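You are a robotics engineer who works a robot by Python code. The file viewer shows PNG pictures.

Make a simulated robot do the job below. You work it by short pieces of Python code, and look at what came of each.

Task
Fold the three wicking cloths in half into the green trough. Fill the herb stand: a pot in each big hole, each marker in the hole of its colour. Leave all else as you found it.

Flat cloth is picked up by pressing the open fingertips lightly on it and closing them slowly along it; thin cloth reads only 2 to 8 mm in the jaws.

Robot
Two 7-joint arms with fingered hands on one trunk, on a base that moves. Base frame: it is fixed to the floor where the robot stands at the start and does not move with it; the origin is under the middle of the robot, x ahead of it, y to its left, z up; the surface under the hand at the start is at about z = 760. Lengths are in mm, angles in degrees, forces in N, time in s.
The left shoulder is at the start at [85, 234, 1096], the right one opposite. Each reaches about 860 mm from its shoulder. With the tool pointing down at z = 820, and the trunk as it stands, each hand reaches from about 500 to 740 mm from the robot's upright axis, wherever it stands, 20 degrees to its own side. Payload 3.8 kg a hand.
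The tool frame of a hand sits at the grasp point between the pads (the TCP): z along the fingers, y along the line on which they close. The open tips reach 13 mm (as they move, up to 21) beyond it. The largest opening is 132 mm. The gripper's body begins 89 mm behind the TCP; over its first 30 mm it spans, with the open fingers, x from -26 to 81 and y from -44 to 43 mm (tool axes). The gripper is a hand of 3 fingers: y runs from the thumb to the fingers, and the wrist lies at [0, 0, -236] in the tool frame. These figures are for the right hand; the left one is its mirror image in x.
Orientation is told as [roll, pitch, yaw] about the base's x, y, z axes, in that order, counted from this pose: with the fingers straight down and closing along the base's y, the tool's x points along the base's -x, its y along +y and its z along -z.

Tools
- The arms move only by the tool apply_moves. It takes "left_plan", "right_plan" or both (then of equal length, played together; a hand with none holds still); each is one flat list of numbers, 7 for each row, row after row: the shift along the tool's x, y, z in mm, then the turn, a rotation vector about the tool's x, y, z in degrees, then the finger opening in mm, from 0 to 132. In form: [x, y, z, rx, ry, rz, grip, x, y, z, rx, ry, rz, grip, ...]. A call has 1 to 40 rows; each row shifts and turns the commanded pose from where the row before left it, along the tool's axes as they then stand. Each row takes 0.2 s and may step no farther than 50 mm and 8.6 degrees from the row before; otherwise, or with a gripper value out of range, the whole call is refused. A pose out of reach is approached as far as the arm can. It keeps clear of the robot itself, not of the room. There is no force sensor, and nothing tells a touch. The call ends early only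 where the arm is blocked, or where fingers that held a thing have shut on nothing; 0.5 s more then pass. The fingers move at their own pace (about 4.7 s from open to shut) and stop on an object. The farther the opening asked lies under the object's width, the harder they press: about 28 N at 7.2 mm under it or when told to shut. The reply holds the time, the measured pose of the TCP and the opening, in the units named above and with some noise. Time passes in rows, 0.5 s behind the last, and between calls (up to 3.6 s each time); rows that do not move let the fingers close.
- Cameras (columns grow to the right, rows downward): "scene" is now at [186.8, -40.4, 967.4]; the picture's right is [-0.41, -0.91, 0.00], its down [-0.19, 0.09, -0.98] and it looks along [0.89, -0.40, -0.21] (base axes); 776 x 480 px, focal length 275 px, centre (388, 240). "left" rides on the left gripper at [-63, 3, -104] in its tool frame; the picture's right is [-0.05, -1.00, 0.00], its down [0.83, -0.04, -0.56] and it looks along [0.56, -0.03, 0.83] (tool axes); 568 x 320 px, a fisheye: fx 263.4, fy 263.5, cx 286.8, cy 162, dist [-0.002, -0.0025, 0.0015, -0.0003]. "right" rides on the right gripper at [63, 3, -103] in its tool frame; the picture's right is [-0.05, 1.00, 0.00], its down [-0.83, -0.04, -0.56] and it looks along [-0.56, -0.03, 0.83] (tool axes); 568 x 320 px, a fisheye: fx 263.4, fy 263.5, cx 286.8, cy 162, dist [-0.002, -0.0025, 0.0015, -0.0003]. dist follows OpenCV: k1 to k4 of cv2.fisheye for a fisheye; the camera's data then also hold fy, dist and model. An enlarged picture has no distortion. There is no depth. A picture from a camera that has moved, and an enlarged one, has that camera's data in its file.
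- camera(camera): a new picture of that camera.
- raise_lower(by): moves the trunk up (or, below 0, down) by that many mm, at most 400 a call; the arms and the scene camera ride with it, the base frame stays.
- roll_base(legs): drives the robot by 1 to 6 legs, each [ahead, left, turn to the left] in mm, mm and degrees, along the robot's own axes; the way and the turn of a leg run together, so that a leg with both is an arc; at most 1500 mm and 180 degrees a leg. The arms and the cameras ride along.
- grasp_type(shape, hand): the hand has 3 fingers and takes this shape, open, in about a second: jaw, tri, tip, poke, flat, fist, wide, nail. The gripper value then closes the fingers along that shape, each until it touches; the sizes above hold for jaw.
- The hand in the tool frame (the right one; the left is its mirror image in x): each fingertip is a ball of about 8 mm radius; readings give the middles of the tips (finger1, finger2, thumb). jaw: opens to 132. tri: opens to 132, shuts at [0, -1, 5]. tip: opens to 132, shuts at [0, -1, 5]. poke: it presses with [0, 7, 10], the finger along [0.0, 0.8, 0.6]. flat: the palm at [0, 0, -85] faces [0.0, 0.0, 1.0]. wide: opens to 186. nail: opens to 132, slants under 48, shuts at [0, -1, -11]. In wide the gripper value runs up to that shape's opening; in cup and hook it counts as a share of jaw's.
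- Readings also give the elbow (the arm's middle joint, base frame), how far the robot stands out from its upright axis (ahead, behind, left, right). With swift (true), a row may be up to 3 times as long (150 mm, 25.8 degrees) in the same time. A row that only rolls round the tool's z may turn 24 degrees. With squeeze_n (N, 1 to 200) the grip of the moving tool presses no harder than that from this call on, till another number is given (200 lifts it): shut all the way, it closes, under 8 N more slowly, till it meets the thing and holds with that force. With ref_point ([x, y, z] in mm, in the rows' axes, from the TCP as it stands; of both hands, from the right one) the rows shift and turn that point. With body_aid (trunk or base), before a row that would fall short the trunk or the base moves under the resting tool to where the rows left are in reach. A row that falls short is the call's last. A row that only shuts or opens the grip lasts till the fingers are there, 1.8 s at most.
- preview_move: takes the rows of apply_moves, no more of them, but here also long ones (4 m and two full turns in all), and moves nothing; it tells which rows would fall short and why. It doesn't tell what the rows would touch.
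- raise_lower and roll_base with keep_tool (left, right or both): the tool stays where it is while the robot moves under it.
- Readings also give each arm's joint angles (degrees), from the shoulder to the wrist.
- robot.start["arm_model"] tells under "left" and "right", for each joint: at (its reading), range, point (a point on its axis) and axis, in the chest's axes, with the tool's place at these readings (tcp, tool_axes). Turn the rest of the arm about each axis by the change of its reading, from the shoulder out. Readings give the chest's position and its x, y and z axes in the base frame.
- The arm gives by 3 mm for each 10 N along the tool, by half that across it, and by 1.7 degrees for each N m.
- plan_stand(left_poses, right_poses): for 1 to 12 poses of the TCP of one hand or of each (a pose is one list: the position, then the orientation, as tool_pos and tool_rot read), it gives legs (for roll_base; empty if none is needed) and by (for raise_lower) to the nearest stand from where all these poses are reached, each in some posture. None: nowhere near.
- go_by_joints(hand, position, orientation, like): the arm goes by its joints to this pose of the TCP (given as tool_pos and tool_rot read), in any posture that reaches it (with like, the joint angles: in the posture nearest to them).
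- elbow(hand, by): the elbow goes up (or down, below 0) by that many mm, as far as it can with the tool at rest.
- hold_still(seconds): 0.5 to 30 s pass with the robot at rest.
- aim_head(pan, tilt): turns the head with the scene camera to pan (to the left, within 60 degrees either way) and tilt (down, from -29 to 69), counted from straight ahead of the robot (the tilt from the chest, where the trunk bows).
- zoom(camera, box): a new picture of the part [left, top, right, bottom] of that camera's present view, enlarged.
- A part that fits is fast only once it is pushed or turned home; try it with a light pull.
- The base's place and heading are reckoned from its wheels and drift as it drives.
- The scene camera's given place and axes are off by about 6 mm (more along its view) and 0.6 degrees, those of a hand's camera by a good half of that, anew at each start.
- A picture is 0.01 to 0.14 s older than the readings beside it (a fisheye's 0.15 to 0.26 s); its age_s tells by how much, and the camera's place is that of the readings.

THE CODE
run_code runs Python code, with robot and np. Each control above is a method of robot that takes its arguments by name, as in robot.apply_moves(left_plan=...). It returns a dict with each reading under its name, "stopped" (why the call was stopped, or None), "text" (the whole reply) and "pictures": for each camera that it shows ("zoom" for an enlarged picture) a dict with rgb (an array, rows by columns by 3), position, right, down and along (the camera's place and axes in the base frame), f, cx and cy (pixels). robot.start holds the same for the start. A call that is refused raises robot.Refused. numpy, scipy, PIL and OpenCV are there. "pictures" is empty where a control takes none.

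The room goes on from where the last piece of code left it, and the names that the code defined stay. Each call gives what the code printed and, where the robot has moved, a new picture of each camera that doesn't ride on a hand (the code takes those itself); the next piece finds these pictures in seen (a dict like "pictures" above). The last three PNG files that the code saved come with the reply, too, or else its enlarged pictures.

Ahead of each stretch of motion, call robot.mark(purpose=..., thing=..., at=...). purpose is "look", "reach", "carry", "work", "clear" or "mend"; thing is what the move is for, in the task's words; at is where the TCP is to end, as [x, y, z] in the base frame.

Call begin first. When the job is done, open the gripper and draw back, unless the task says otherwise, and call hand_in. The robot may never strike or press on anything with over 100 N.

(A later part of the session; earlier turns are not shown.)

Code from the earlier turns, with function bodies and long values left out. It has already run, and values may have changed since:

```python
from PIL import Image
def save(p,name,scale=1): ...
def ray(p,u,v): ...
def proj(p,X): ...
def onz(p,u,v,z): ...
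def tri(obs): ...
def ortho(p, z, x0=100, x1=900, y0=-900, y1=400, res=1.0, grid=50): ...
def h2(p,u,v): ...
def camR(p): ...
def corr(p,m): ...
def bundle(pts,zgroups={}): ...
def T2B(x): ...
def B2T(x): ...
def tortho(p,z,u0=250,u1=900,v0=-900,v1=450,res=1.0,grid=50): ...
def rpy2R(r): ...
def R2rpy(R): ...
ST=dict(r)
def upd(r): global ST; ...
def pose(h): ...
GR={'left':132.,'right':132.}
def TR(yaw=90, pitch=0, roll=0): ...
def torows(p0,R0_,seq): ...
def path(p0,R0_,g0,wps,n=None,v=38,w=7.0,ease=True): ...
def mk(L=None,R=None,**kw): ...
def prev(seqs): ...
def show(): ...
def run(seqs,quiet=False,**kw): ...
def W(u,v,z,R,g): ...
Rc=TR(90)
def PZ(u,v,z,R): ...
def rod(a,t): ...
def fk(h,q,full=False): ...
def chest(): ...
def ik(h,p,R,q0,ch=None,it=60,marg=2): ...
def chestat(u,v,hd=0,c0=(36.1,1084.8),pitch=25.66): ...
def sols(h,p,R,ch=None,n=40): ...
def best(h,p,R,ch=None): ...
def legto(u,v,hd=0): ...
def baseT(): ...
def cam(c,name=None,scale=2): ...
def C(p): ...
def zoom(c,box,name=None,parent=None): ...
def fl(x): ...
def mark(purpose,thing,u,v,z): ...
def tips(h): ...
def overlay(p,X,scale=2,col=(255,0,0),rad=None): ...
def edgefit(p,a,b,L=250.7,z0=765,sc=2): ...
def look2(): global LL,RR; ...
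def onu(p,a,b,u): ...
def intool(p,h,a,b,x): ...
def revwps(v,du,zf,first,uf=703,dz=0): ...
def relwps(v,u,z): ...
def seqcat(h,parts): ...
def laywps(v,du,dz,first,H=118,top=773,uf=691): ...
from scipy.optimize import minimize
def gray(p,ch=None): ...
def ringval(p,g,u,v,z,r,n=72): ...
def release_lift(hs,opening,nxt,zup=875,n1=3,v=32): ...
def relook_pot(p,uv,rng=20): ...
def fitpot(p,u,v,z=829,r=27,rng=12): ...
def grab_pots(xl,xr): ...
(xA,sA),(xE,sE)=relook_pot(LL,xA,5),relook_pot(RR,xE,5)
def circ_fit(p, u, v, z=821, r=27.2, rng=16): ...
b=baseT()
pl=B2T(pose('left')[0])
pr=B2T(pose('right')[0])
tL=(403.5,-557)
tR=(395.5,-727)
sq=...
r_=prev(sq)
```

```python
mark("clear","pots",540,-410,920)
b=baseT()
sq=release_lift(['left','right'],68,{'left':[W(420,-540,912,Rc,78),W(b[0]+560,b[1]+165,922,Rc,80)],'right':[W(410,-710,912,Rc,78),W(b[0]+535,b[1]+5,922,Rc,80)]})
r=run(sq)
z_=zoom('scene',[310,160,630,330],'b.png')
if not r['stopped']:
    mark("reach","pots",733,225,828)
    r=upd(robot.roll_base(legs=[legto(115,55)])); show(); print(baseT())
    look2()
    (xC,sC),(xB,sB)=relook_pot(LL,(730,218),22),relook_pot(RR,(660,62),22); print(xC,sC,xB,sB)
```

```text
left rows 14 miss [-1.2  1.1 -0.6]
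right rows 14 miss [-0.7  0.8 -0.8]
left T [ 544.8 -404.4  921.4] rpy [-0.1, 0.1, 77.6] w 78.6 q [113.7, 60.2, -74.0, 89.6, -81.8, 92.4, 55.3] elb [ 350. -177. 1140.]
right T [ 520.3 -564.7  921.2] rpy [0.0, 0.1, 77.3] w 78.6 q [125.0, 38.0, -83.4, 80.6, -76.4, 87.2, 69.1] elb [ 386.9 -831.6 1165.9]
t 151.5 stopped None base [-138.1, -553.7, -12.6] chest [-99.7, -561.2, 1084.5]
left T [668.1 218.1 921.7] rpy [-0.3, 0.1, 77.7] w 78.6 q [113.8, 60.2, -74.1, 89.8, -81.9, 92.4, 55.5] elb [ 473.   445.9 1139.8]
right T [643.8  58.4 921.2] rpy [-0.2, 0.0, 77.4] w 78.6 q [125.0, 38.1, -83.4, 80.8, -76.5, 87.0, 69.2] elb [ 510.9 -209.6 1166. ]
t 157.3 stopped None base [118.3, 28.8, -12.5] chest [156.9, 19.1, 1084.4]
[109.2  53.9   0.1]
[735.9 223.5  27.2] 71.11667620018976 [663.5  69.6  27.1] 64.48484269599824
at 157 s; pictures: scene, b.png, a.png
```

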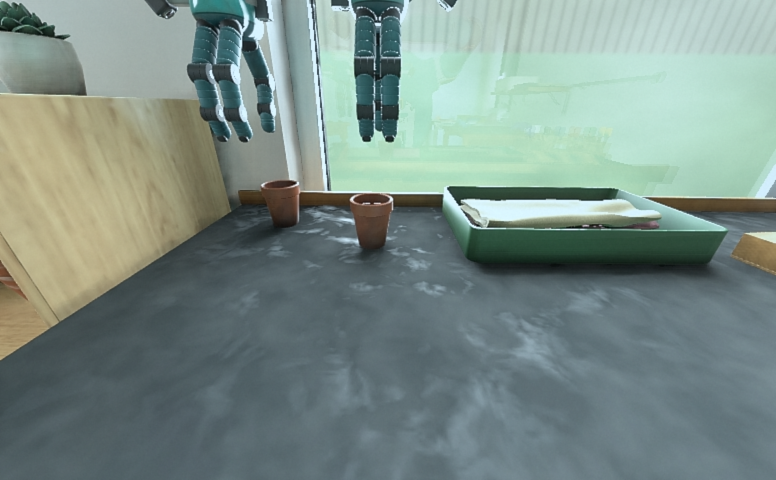

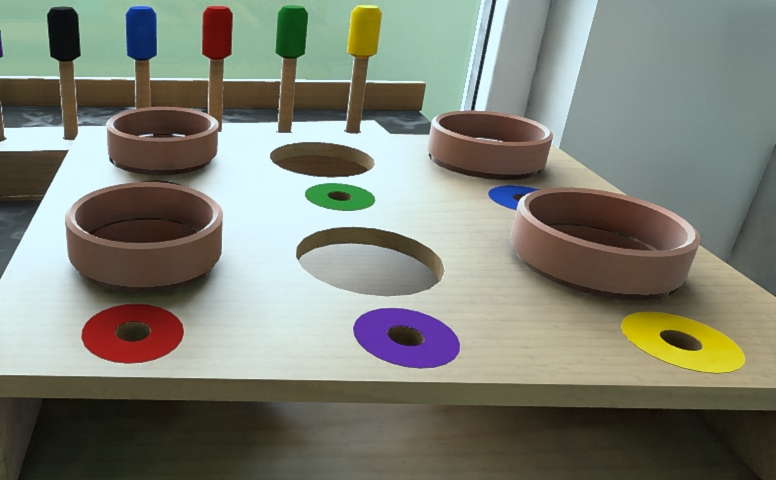

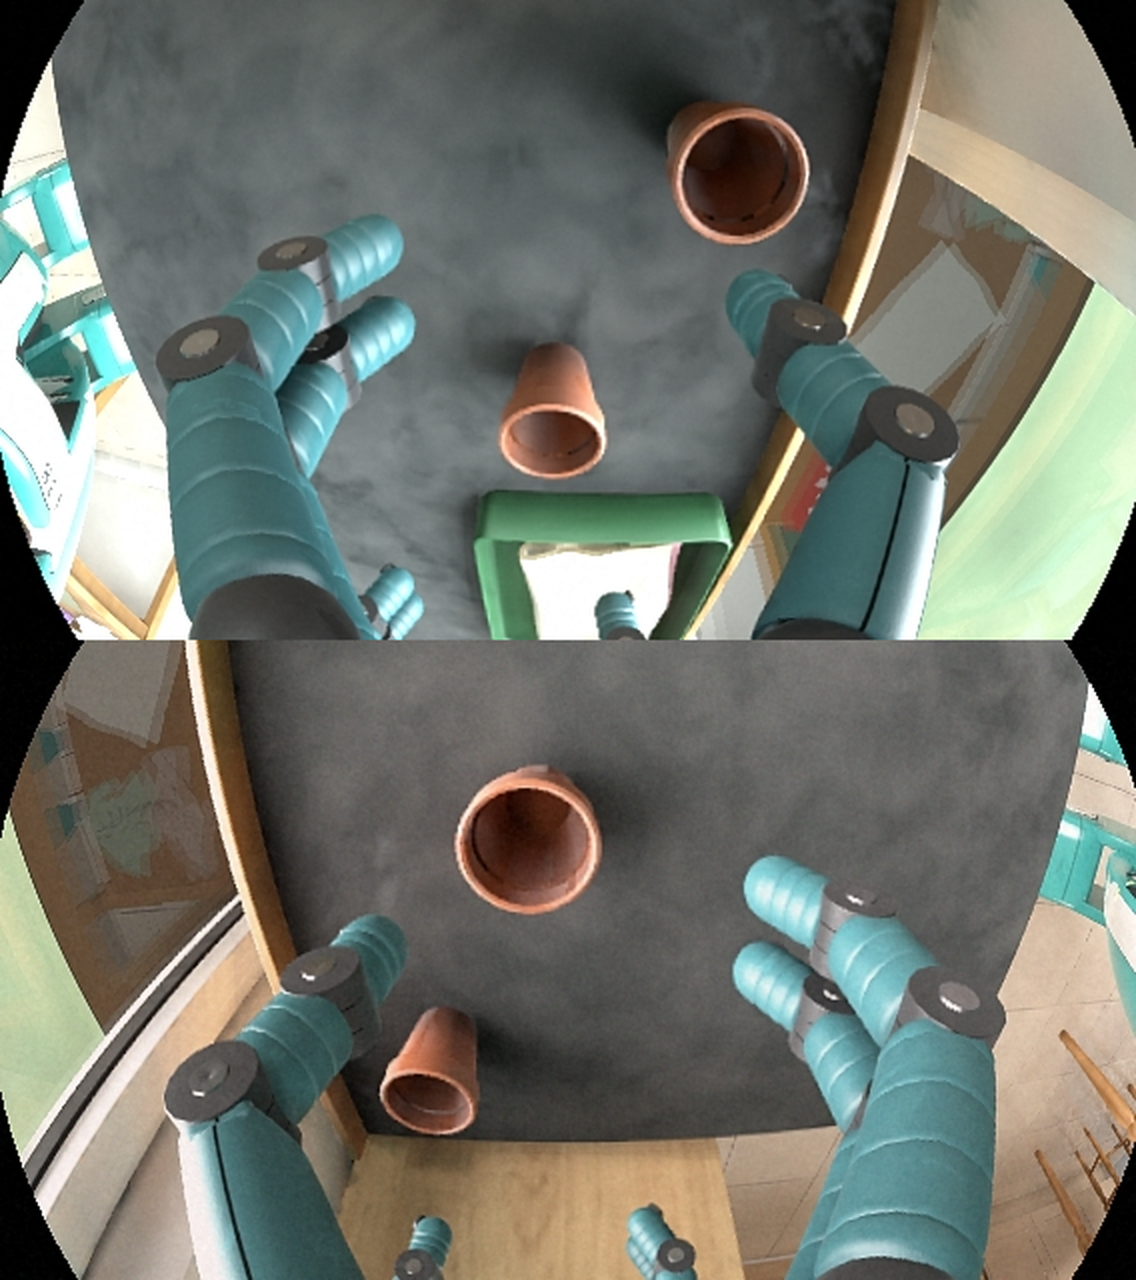

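```python
sq=mk(L=[W(xC[0]-12,xC[1],897,Rc,80),W(xC[0]+1,xC[1],872,Rc,80),W(xC[0]+1,xC[1],850,Rc,78)],R=[W(xB[0],xB[1]+1,880,Rc,80),W(xB[0]+1,xB[1]+2,850,Rc,78)],v=26)
r_=prev(sq)
if 'fall short' not in r_['text']:
    run(sq,quiet=True); look2()
    (xC,sC),(xB,sB)=relook_pot(LL,xC,8),relook_pot(RR,xB,8); print(xC,sC,xB,sB)
    if sC>45 and sB>45: grab_pots(xC,xB)
```

```text
every row is in reach
left fingertips at the last pose, as now bent (base frame): [[724.0, 80.0, 845.0], [720.0, 56.0, 845.0], [815.0, 47.0, 846.0]]
right fingertips at the last pose, as now bent (base frame): [[614.0, -77.0, 845.0], [620.0, -53.0, 845.0], [712.0, -86.0, 846.0]]
left rows 7 miss [-0.3 -0.1 -0.7]
right rows 7 miss [-0.1 -0.9  0. ]
[736.4 223.5  26.8] 66.02171202267722 [662.9  68.4  26.9] 61.5418836470068
left rows 4 miss [0.1 0.2 0.4]
right rows 4 miss [-0.1 -0.2 -0.3]
left T [738.  223.8 828.4] rpy [0.0, 0.0, 77.7] w 49.0 q [107.1, 49.2, -77.1, 68.0, -87.8, 85.2, 42.5] elb [ 498.6  401.3 1088. ]
right T [663.3  68.1 826.7] rpy [0.0, 0.0, 77.5] w 49.6 q [117.2, 32.1, -87.1, 74.2, -82.5, 79.8, 66.5] elb [ 519.7 -189.2 1112.1]
t 161.7 stopped None base [118.2, 28.6, -12.5] chest [157.0, 18.7, 1084.3]
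left pot-TCP [-2.3 -0.8] 27.009990372621957 53.477614356996796
right pot-TCP [-0.   1.1] 27.22780906681195 54.104746276395794
at 162 s; pictures: scene, a.png
```

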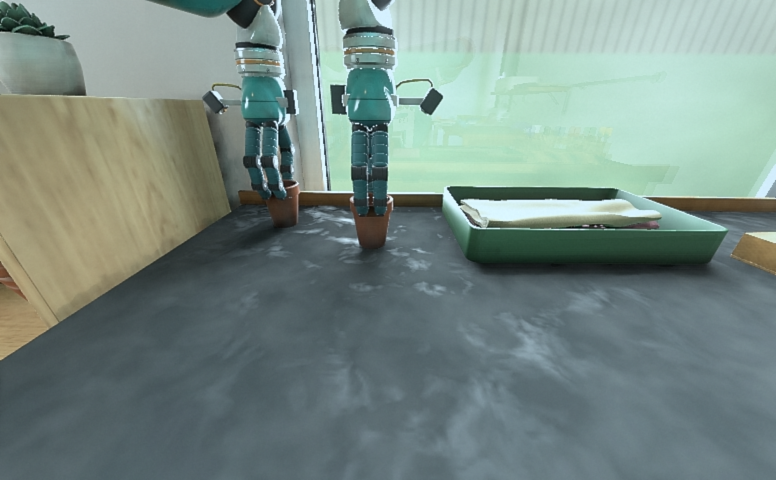

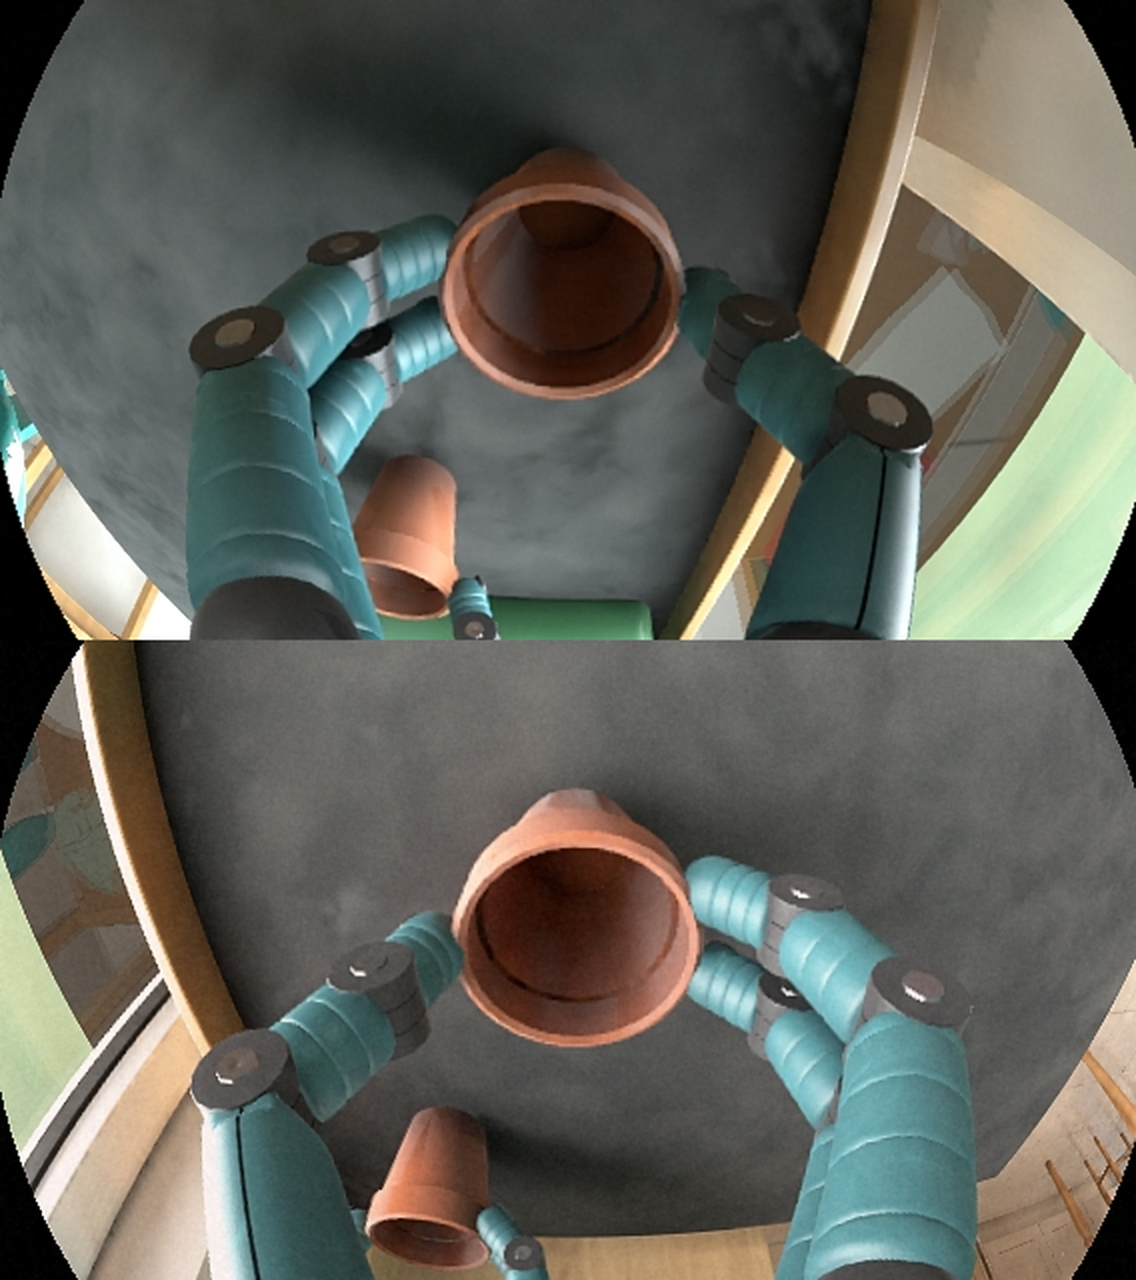

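```python
MK={'purple':(618,-440),'black':(624,-490),'blue':(630,-541),'red':(636,-592),'green':(642,-642),'yellow':(648,-693)}
HO={'black':(462,-557),'green':(462,-643),'blue':(462,-729),'red':(351,-557),'purple':(351,-643),'yellow':(351,-729)}
for ub,vb in ((0,-570),(20,-570),(20,-520),(40,-540)):
    ch=chestat(ub,vb); print(ub,vb)
    for h in ('left','right'):
        print('  ',h,{k:(min(round(best(h,T2B([*MK[k],z]),Rc,ch)[0]) for z in (872,955)),min(round(best(h,T2B([*HO[k],z]),Rc,ch)[0]) for z in (878,955))) for k in MK})
```

```text
0 -570
   left {'purple': (31, 27), 'black': (32, 31), 'blue': (27, 30), 'red': (7, 21), 'green': (-1, 31), 'yellow': (-1, 26)}
   right {'purple': (-1, 14), 'black': (-1, 31), 'blue': (10, 30), 'red': (22, 25), 'green': (28, 31), 'yellow': (32, 7)}
20 -570
   left {'purple': (32, 26), 'black': (31, 31), 'blue': (31, 30), 'red': (23, 18), 'green': (-1, 30), 'yellow': (-1, 26)}
   right {'purple': (-1, 10), 'black': (9, 30), 'blue': (24, 25), 'red': (32, 22), 'green': (32, 31), 'yellow': (32, 3)}
20 -520
   left {'purple': (31, 26), 'black': (31, 30), 'blue': (27, 27), 'red': (-1, 25), 'green': (-1, 30), 'yellow': (-1, 25)}
   right {'purple': (14, 5), 'black': (27, 31), 'blue': (31, 24), 'red': (31, 14), 'green': (32, 27), 'yellow': (33, 2)}
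40 -540
   left {'purple': (33, 25), 'black': (32, 30), 'blue': (30, 29), 'red': (25, 19), 'green': (-1, 29), 'yellow': (-1, 25)}
   right {'purple': (19, 4), 'black': (30, 30), 'blue': (30, 20), 'red': (31, 14), 'green': (31, 25), 'yellow': (31, -1)}
at 162 s; pictures: none, as the robot has not moved
```

```python
mark("carry","pots",514,-643,839)
b=baseT(); pl=B2T(pose('left')[0]); pr=B2T(pose('right')[0])
sq=mk(L=[W(pl[0],pl[1],872,Rc,0),W(pl[0]-25,pl[1]-35,914,Rc,0),W(b[0]+470,b[1]-35,925,Rc,0)],R=[W(pr[0],pr[1],872,Rc,0),W(pr[0]-20,pr[1]-40,914,Rc,0),W(b[0]+440,b[1]-205,925,Rc,0)],v=32)
r_=prev(sq)
if 'fall short' not in r_['text']:
    r=run(sq)
    if not r['stopped'] and ST['left_gripper_width']>45 and ST['right_gripper_width']>45:
        r=upd(robot.roll_base(legs=[legto(5,-598)])); show(); print(baseT())
    look2(); S=cam('scene')
    Image.fromarray(np.hstack([tortho(C(LL),821,u0=320,u1=600,v0=-800,v1=-490,res=0.5),tortho(C(RR),821,u0=320,u1=600,v0=-800,v1=-490,res=0.5)])).save('c.png')
```

```text
every row is in reach
left fingertips at the last pose, as now bent (base frame): [[540.0, -89.0, 919.0], [534.0, -112.0, 919.0], [601.0, -115.0, 921.0]]
right fingertips at the last pose, as now bent (base frame): [[469.0, -271.0, 920.0], [472.0, -247.0, 920.0], [535.0, -274.0, 921.0]]
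left rows 13 miss [-0.1 -0.1 -0.3]
right rows 13 miss [-0.4  0.5  0.2]
left T [579.   18.6 924.7] rpy [0.0, 0.2, 77.2] w 49.0 q [120.9, 36.0, -74.1, 92.4, -81.1, 91.9, 82.9] elb [ 513.6  310.5 1145.9]
right T [ 548.7 -150.8  925.2] rpy [0.2, -0.1, 77.5] w 49.0 q [118.5, 79.2, -80.7, 120.2, -75.6, 85.7, 66.8] elb [ 406.  -413.2 1176.9]
t 164.8 stopped None base [118.3, 28.6, -12.5] chest [157.0, 18.8, 1085.1]
left T [ 474.9 -632.8  924.5] rpy [0.1, 0.2, 76.9] w 49.0 q [120.8, 36.0, -74.1, 92.4, -81.1, 91.9, 82.8] elb [ 411.4 -340.5 1146.1]
right T [ 443.3 -802.1  925.5] rpy [0.2, -0.1, 77.1] w 49.0 q [118.5, 79.1, -80.7, 120.2, -75.5, 85.7, 66.9] elb [  300.1 -1064.1  1177. ]
t 171.0 stopped None base [-127.7, -580.4, -12.9] chest [-86.4, -592.5, 1085.4]
[   2.  -594.3   -0.3]
at 171 s; pictures: scene, a.png, c.png
```

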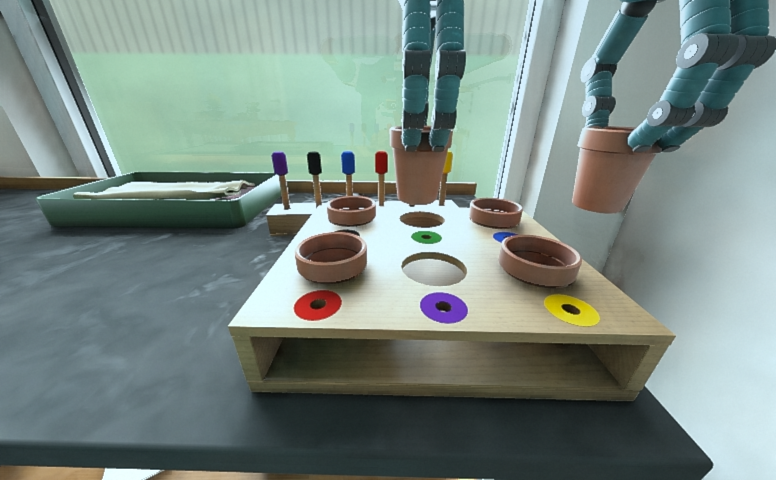

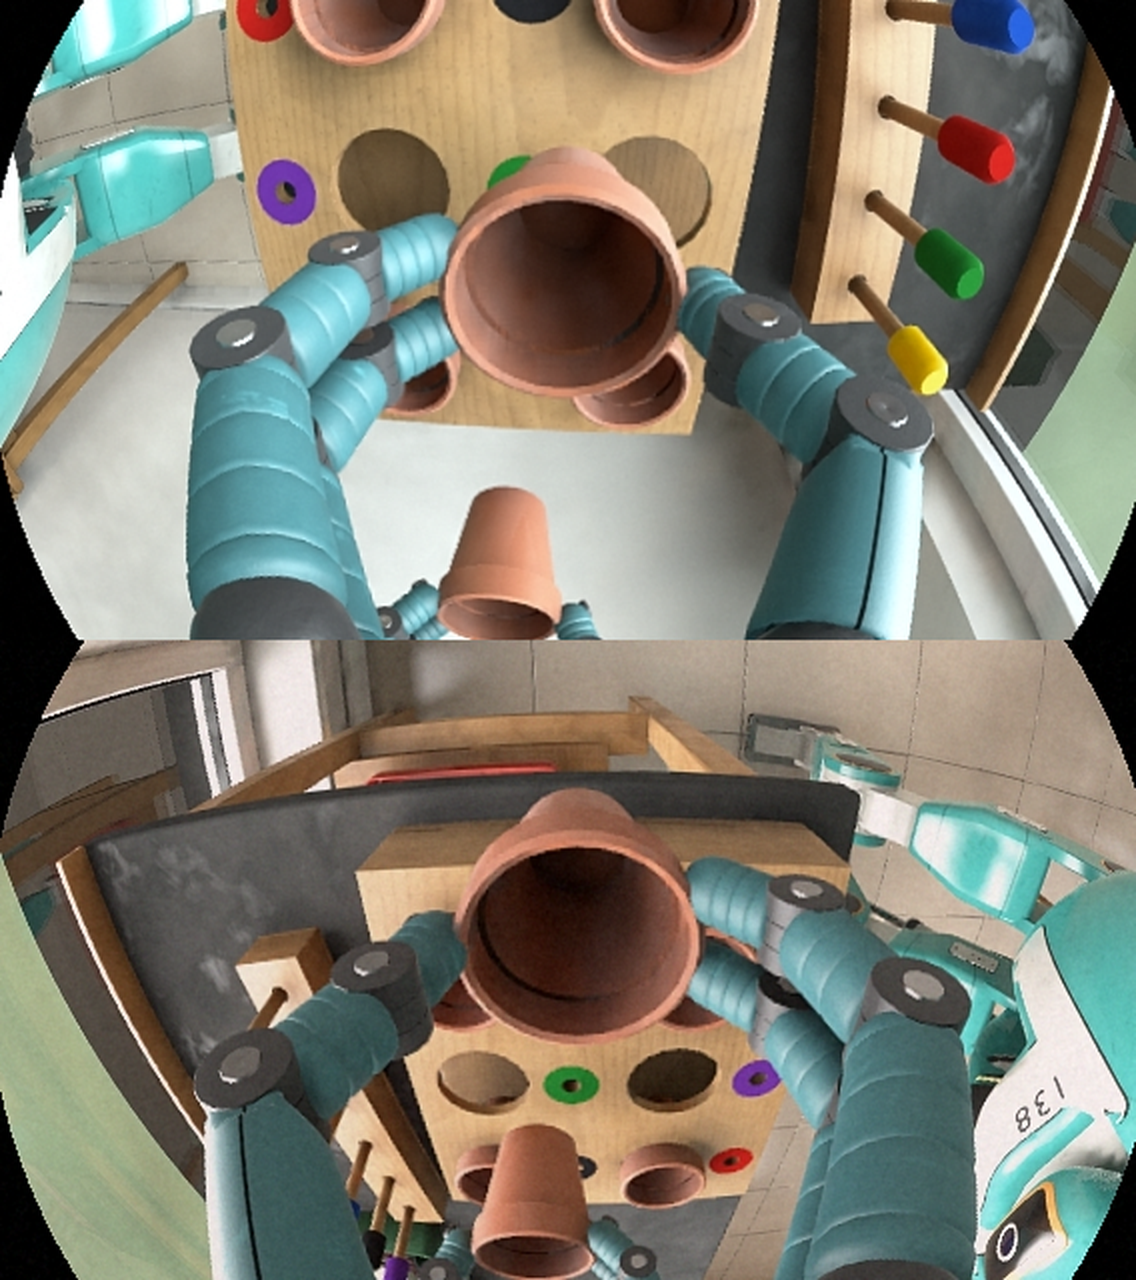

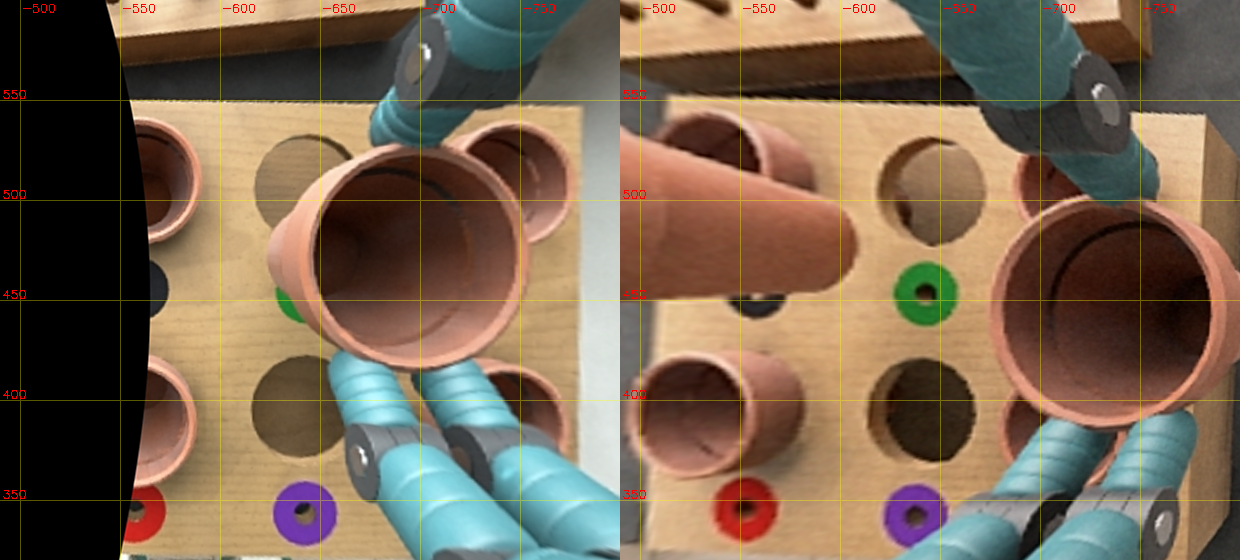

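```python
ZM=zoom('scene',[262,140,402,226]); ZRg=zoom('scene',[280,190,620,340]); ZML=zoom('left',[420,0,540,210],None,LL)
tL=(507.8,-643.5)
sq=mk(L=[W(tL[0]-6,tL[1]+2,910,Rc,0),W(*tL,888,Rc,0),W(*tL,860,Rc,0),W(*tL,838.5,Rc,0)],v=14)
run(sq); look2()
z_=zoom('scene',[340,160,540,280],'b.png')
```

```text
left rows 10 miss [ 0.4 -0.1  1.1]
left T [ 508.2 -643.6  839.6] rpy [-0.3, 0.1, 77.4] w 49.0 q [114.2, 30.7, -79.0, 83.8, -88.5, 85.5, 77.9] elb [ 415.4 -359.8 1098.2]
right T [ 443.1 -802.5  925.7] rpy [0.2, -0.1, 77.1] w 49.0 q [118.5, 79.1, -80.7, 120.2, -75.5, 85.7, 66.9] elb [  299.3 -1064.3  1176.8]
t 173.3 stopped None base [-127.7, -580.5, -12.9] chest [-86.7, -592.9, 1085.4]
at 173 s; pictures: scene, a.png, b.png
```

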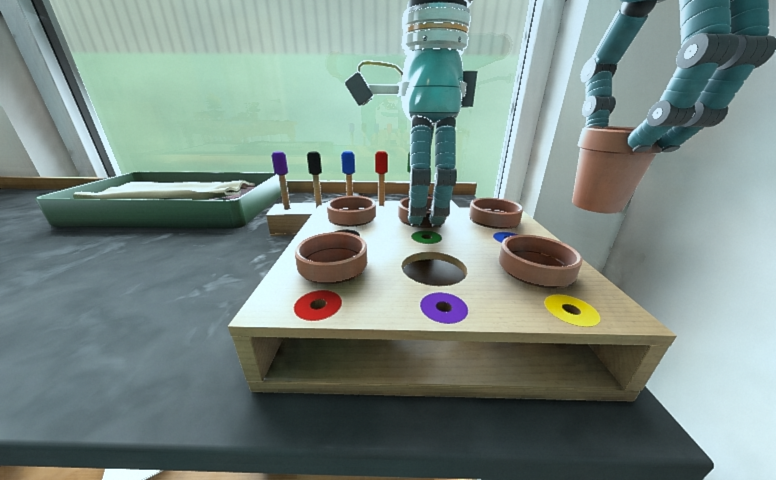

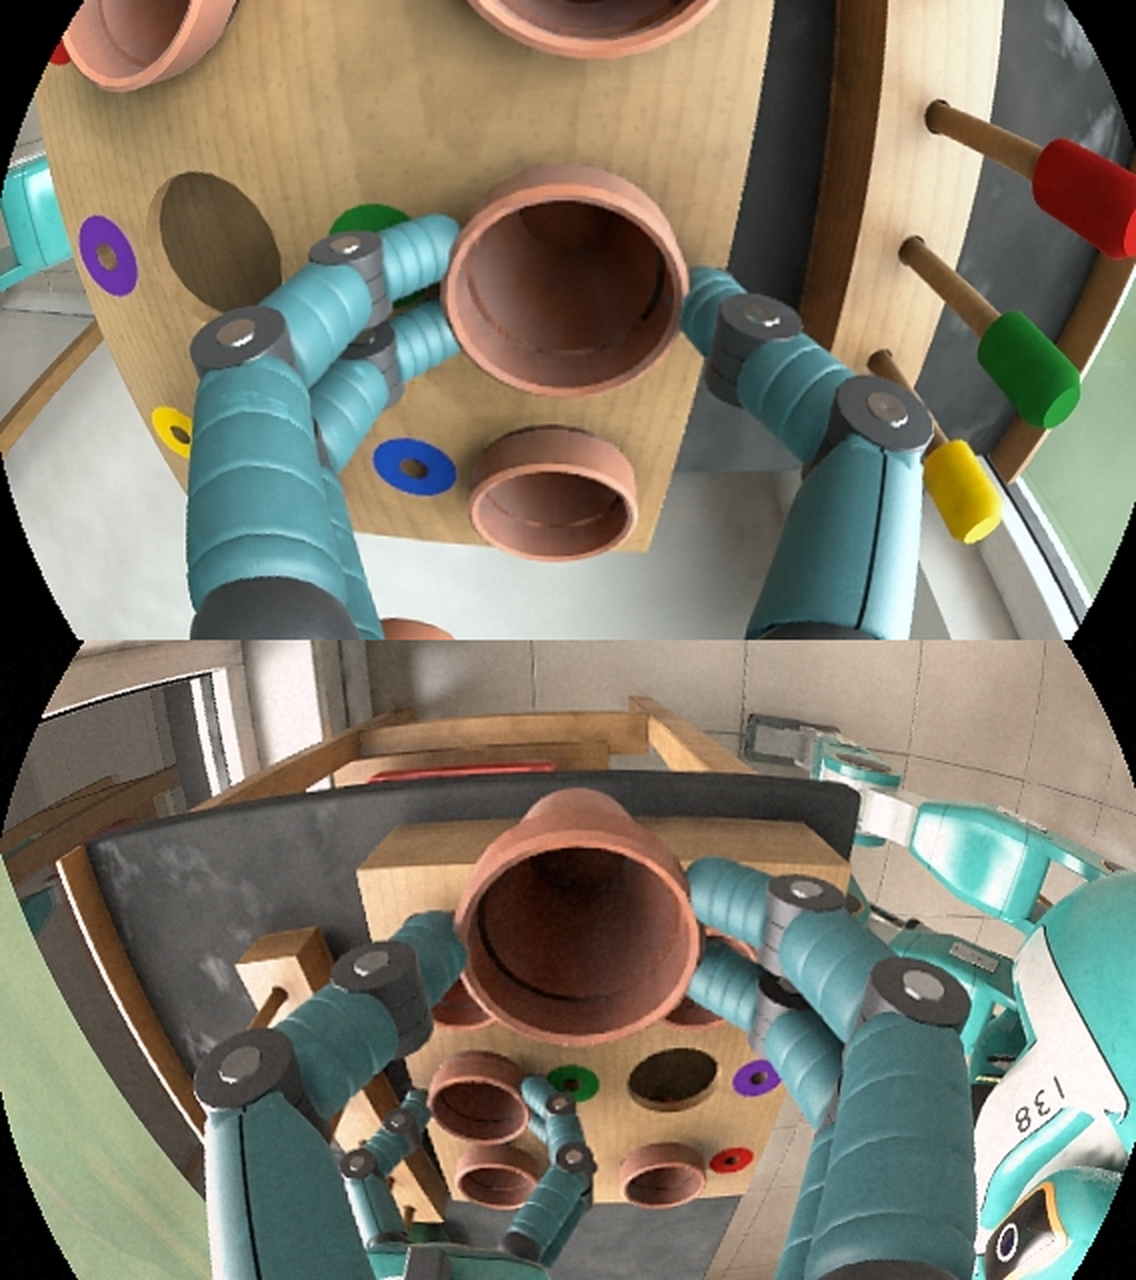

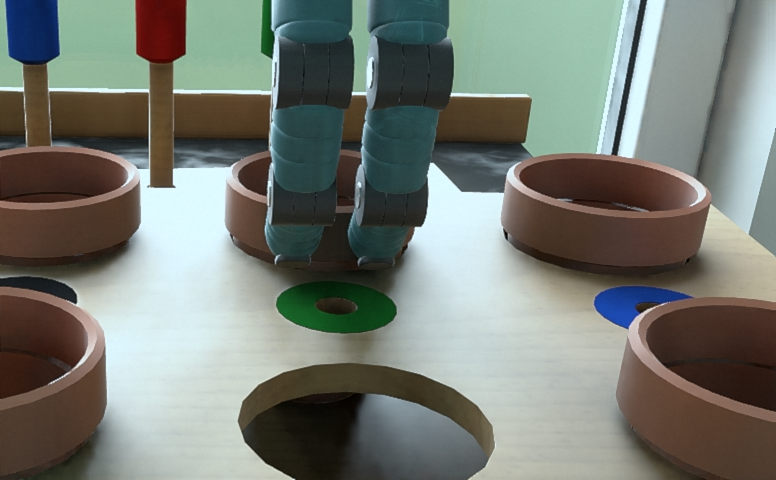

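```python
def delay(h,seq,n,before):
    p,R=pose(h); s=[(p,R,GR[h])]*before+list(seq); return s+[s[-1]]*(n-len(s))
mark("carry","pot",393,-641,838)
sL=release_lift(['left'],66,{'left':[W(522,-615,918,Rc,60),W(590,-510,925,Rc,44),W(613,-490,915,Rc,40)]},v=28)['left']
sR=path(*pose('right'),0,[W(402,-680,922,Rc,0),W(393,-643,905,Rc,0)],v=26)
n=max(len(sL),len(sR)+7); print(len(sL),len(sR))
sq={'left':delay('left',sL,n,0),'right':delay('right',sR,n,7)}
print([round(np.linalg.norm((a[0]-b_[0])[:2])) for a,b_ in zip(sq['left'],sq['right'])])
r_=prev(sq)
if 'fall short' not in r_['text']:
    run(sq); look2()
    Image.fromarray(tortho(C(RR),821,u0=300,u1=560,v0=-780,v1=-500,res=0.4)).save('c.png')
    z_=zoom('scene',[340,160,560,330],'b.png')
```

```text
14 9
[172, 172, 172, 172, 172, 179, 199, 217, 230, 244, 259, 273, 281, 277, 270, 268]
every row is in reach
left fingertips at the last pose, as now bent (base frame): [[462.0, -593.0, 909.0], [457.0, -616.0, 909.0], [524.0, -619.0, 909.0]]
right fingertips at the last pose, as now bent (base frame): [[209.0, -718.0, 900.0], [213.0, -694.0, 900.0], [275.0, -720.0, 901.0]]
left rows 16 miss [-0.4 -0.5 -1.4]
right rows 16 miss [-0.5  0.2 -0.6]
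left T [ 612.6 -490.5  913.6] rpy [0.2, 0.1, 77.4] w 41.2 q [115.6, 46.1, -74.5, 70.9, -84.2, 93.5, 50.7] elb [ 402.5 -278.7 1129.4]
right T [ 392.5 -642.8  904.4] rpy [0.2, -0.2, 77.6] w 49.0 q [123.2, 52.5, -81.2, 120.7, -77.9, 82.4, 93.8] elb [ 385.3 -940.5 1172.8]
t 177.6 stopped None base [-127.7, -580.5, -12.9] chest [-86.4, -592.7, 1084.2]
at 178 s; pictures: scene, a.png, c.png, b.png
```

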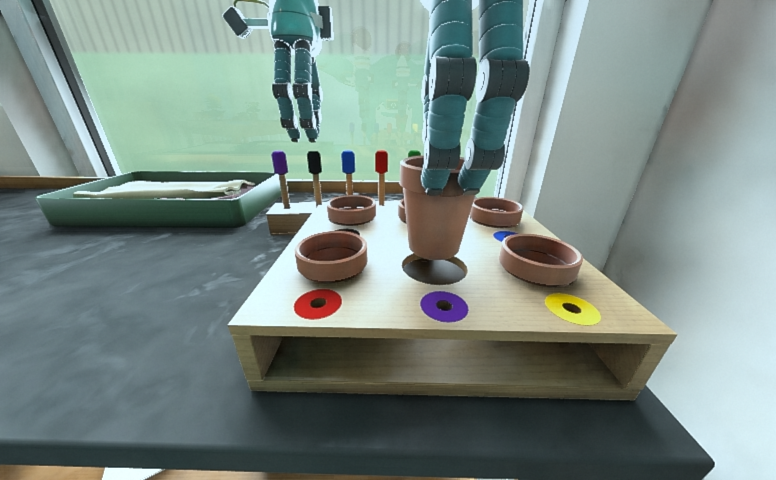

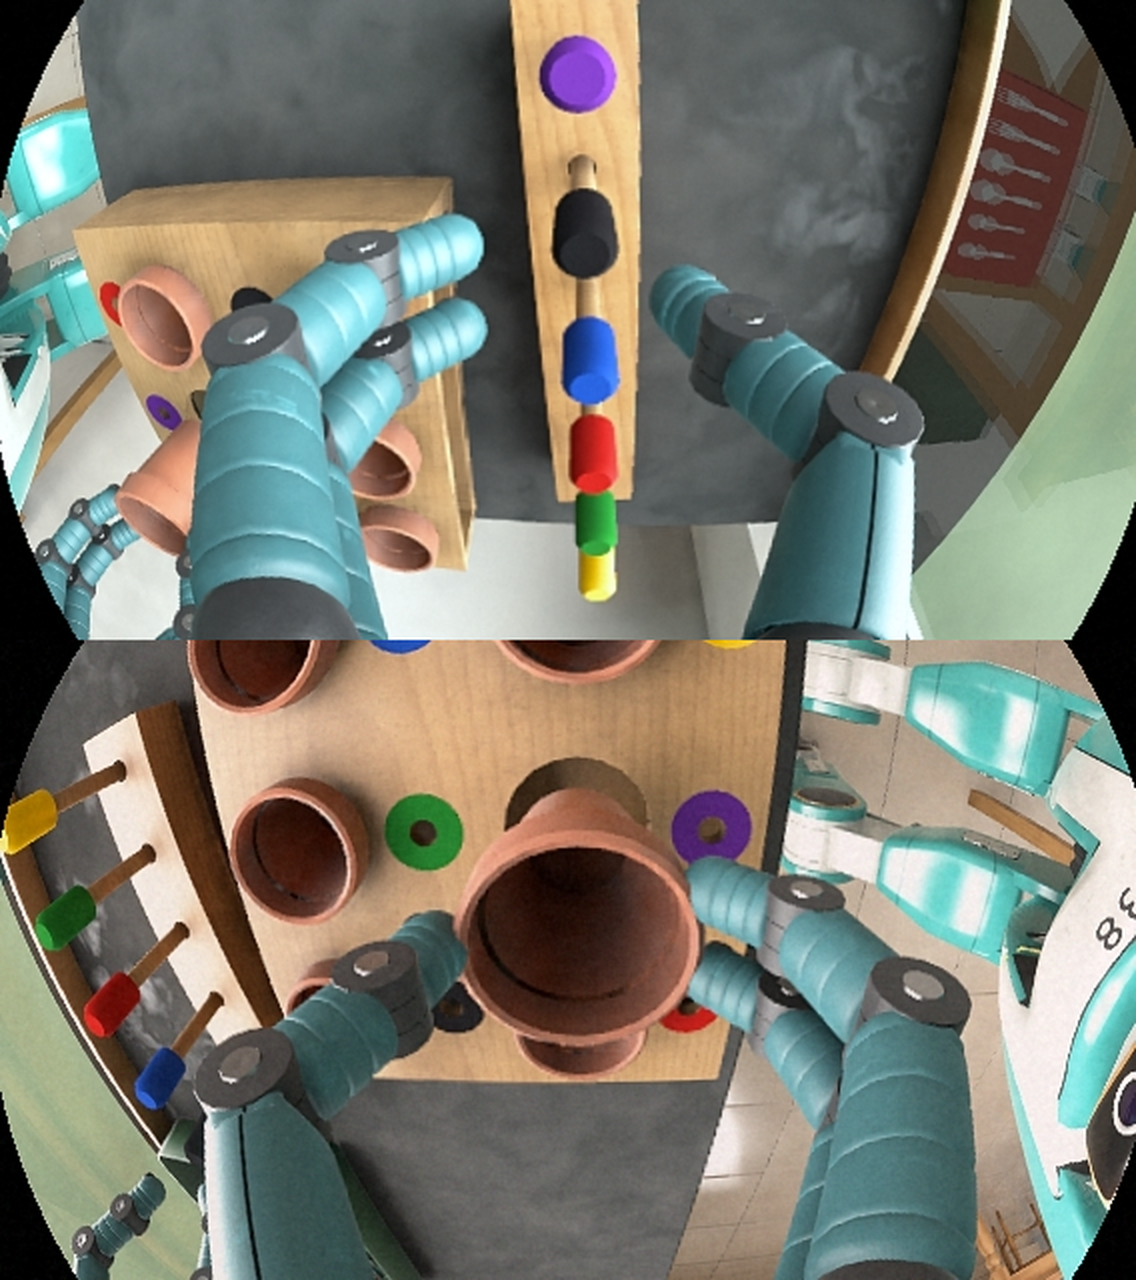

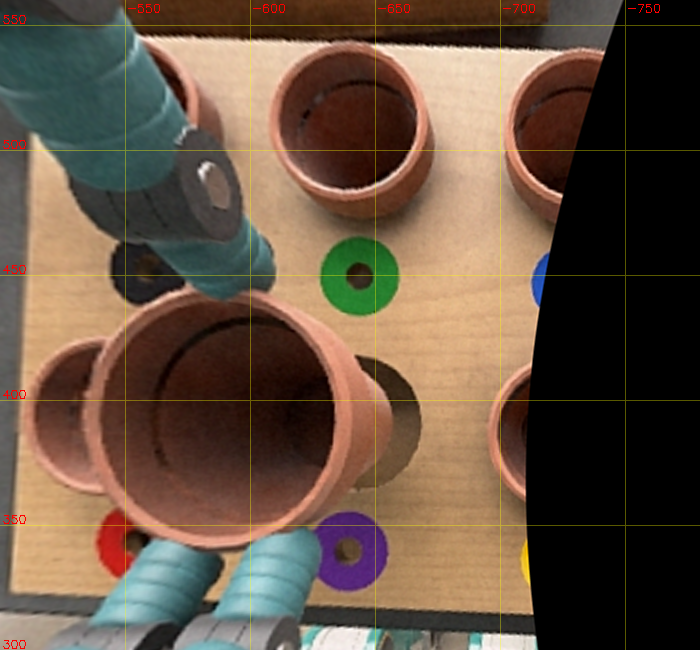

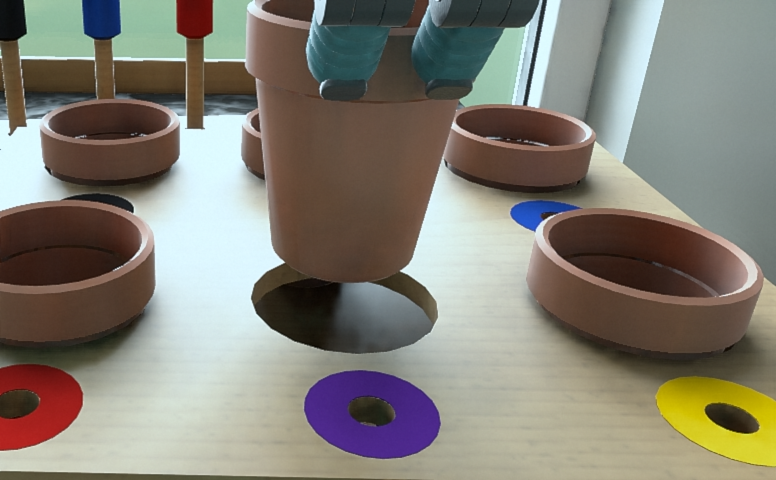

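```python
tR=(390.5,-642)
sq=mk(R=[W(*tR,885,Rc,0),W(*tR,860,Rc,0),W(*tR,837.5,Rc,0)],v=14)
run(sq); look2()
zl=zoom('left',[240,5,350,165],'c.png',LL)
z_=zoom('scene',[340,160,560,330],'b.png')
print({k:v for k,v in zl.items() if k in('f','cx','cy')})
```

```text
right rows 7 miss [ 0.9 -2.4  1.1]
left T [ 612.4 -490.4  914. ] rpy [0.2, 0.1, 77.4] w 41.2 q [115.3, 46.1, -74.5, 70.9, -84.2, 93.3, 50.6] elb [ 402.6 -279.  1129.9]
right T [ 391.4 -644.4  838.6] rpy [-0.2, 0.2, 77.2] w 48.7 q [117.2, 49.7, -86.8, 121.5, -87.6, 77.5, 96.6] elb [ 393.4 -935.8 1139. ]
t 179.5 stopped None base [-127.7, -580.6, -12.9] chest [-87.4, -593.1, 1085.7]
{'f': 804.1, 'cx': 253.7, 'cy': 558.6}
at 179 s; pictures: scene, a.png, c.png, b.png
```

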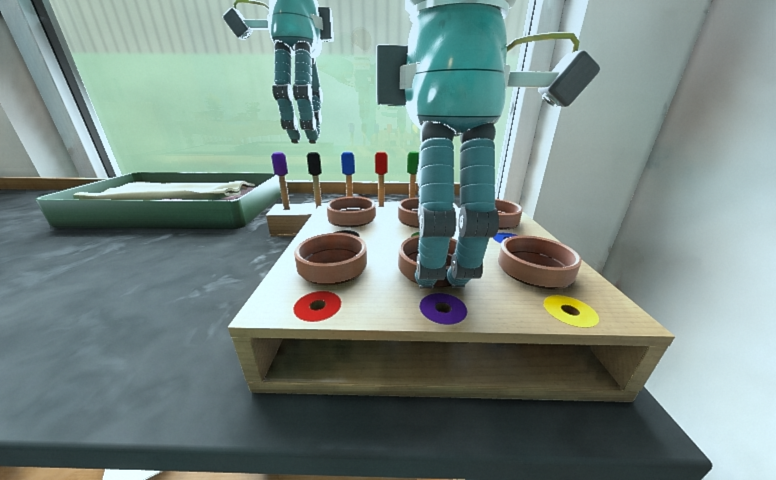

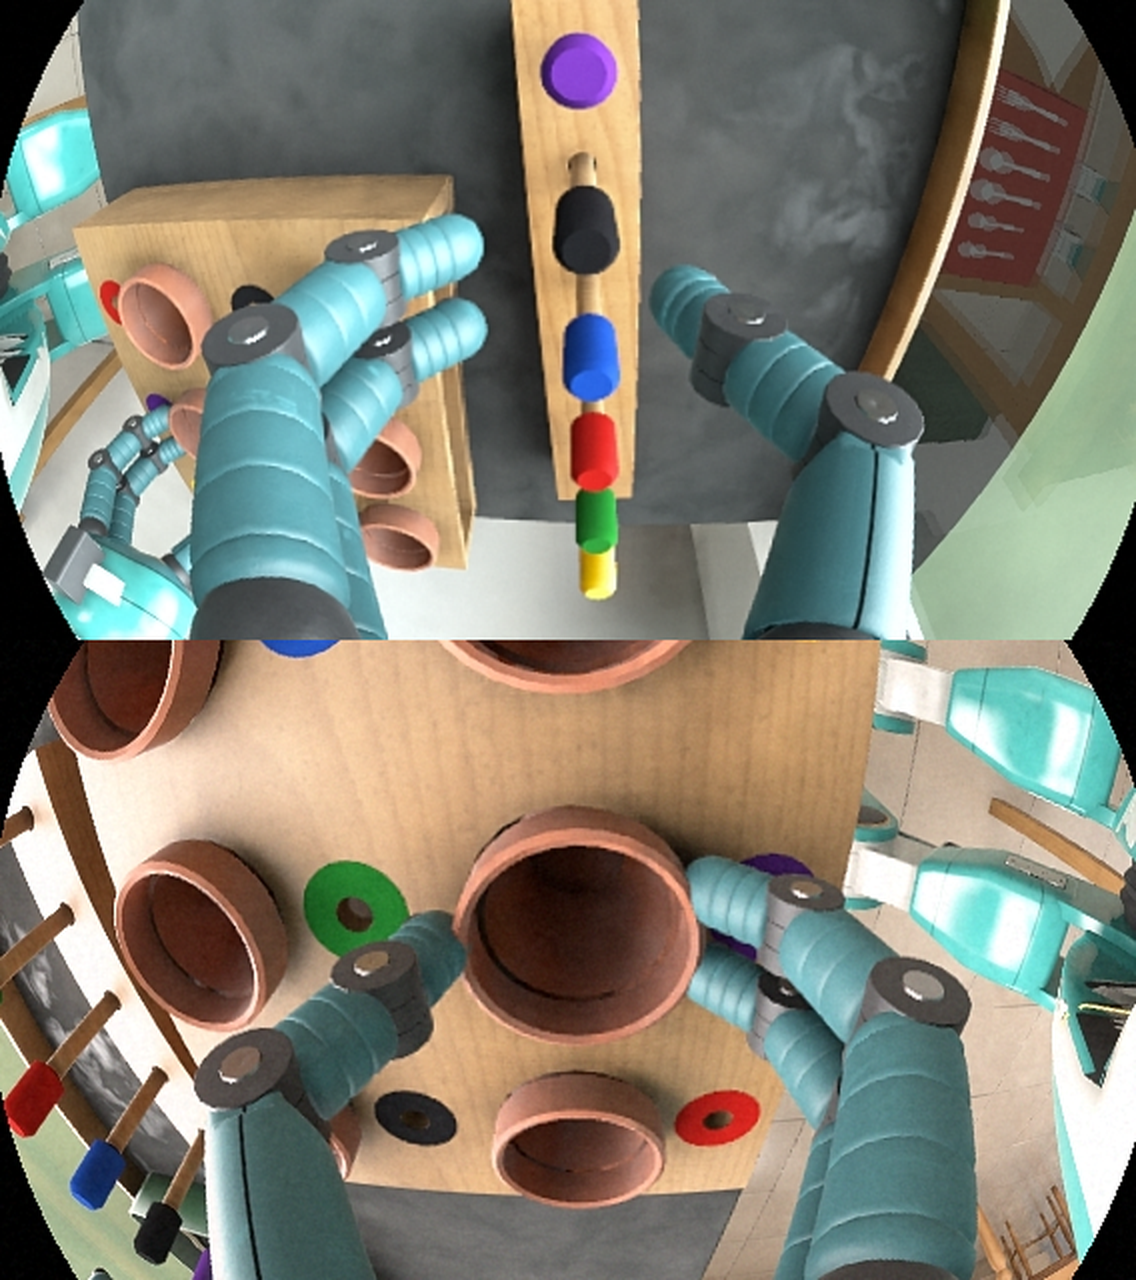

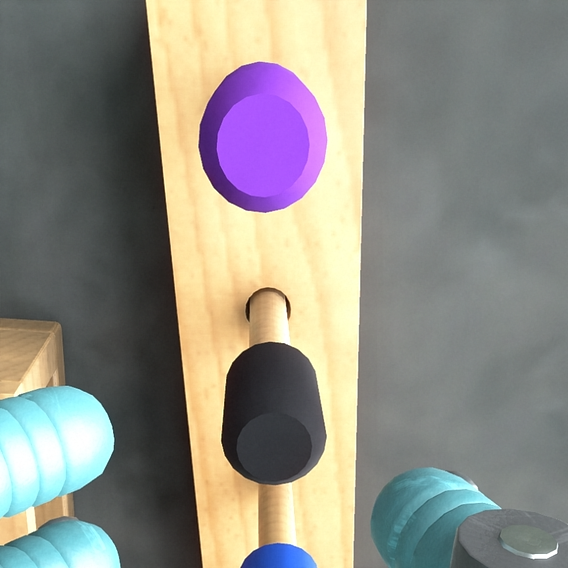

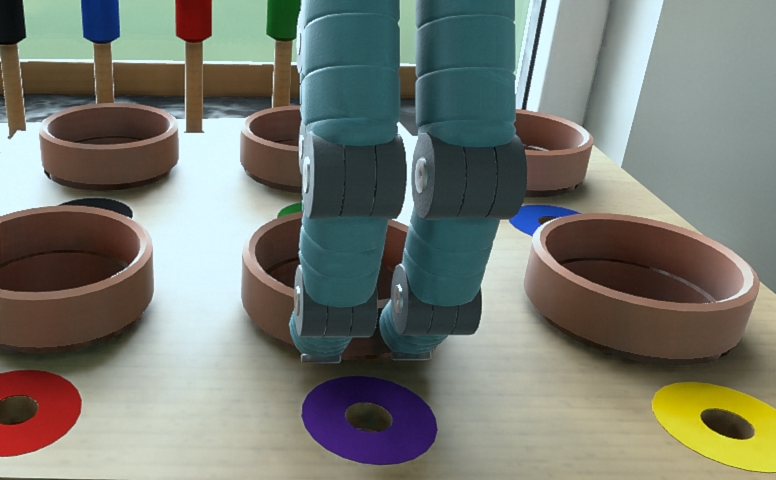

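```python
for z in (879,881,883): print(z,'black top',B2T(onz(C(zl),274,449,z)),'purple top',B2T(onz(C(zl),262,145,z)))
print('black hole',B2T(onz(C(zl),268,307,795)))
def wid(p,a,b,z): return np.linalg.norm(onz(C(p),*a,z)-onz(C(p),*b,z))
print('head',wid(zl,(199,140),(327,140),877.5),'top',wid(zl,(217,145),(308,145),881),'hole',wid(zl,(246,307),(292,307),795),'stick',wid(zl,(250,310),(287,310),797))
mark("reach","yellow marker",633,-695,872)
sq=release_lift(['right'],66,{'right':[W(430,-650,918,Rc,60),W(590,-690,926,Rc,44),W(632,-696,915,Rc,40)]},v=32)
r_=prev(sq)
if 'fall short' not in r_['text']:
    run(sq); look2()
    zl=zoom('left',[240,5,350,165],None,LL); zr=zoom('right',[235,5,345,165],None,RR); save(dict(rgb=np.hstack([zl['rgb'],zr['rgb']])),'c.png')
    ZRg=zoom('scene',[280,140,620,340],'b.png')
```

```text
879 black top [ 616.2 -494.8  879. ] purple top [ 611.  -443.3  879. ]
881 black top [ 616.1 -493.8  881. ] purple top [ 611.  -443.1  881. ]
883 black top [ 616.  -492.8  883. ] purple top [ 611.  -442.9  883. ]
black hole [ 615.8 -492.7  795. ]
head 19.869215663064907 top 13.81503412914776 hole 12.653467914609081 stick 10.107160302526022
every row is in reach
right fingertips at the last pose, as now bent (base frame): [[431.0, -820.0, 909.0], [435.0, -796.0, 909.0], [497.0, -822.0, 910.0]]
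right rows 15 miss [ 0.1  1.8 -1.4]
left T [ 612.5 -490.   914. ] rpy [0.2, 0.1, 77.4] w 41.2 q [115.5, 46.1, -74.5, 71.0, -84.2, 93.4, 50.7] elb [ 402.6 -279.  1129.9]
right T [ 632.1 -694.2  913.6] rpy [0.1, 0.0, 77.4] w 40.3 q [120.1, 41.7, -82.4, 62.1, -79.3, 89.9, 46.2] elb [ 405.4 -888.  1145.2]
t 183.8 stopped None base [-127.7, -580.5, -12.9] chest [-86.9, -592.8, 1084.9]
at 184 s; pictures: scene, a.png, c.png, b.png
```

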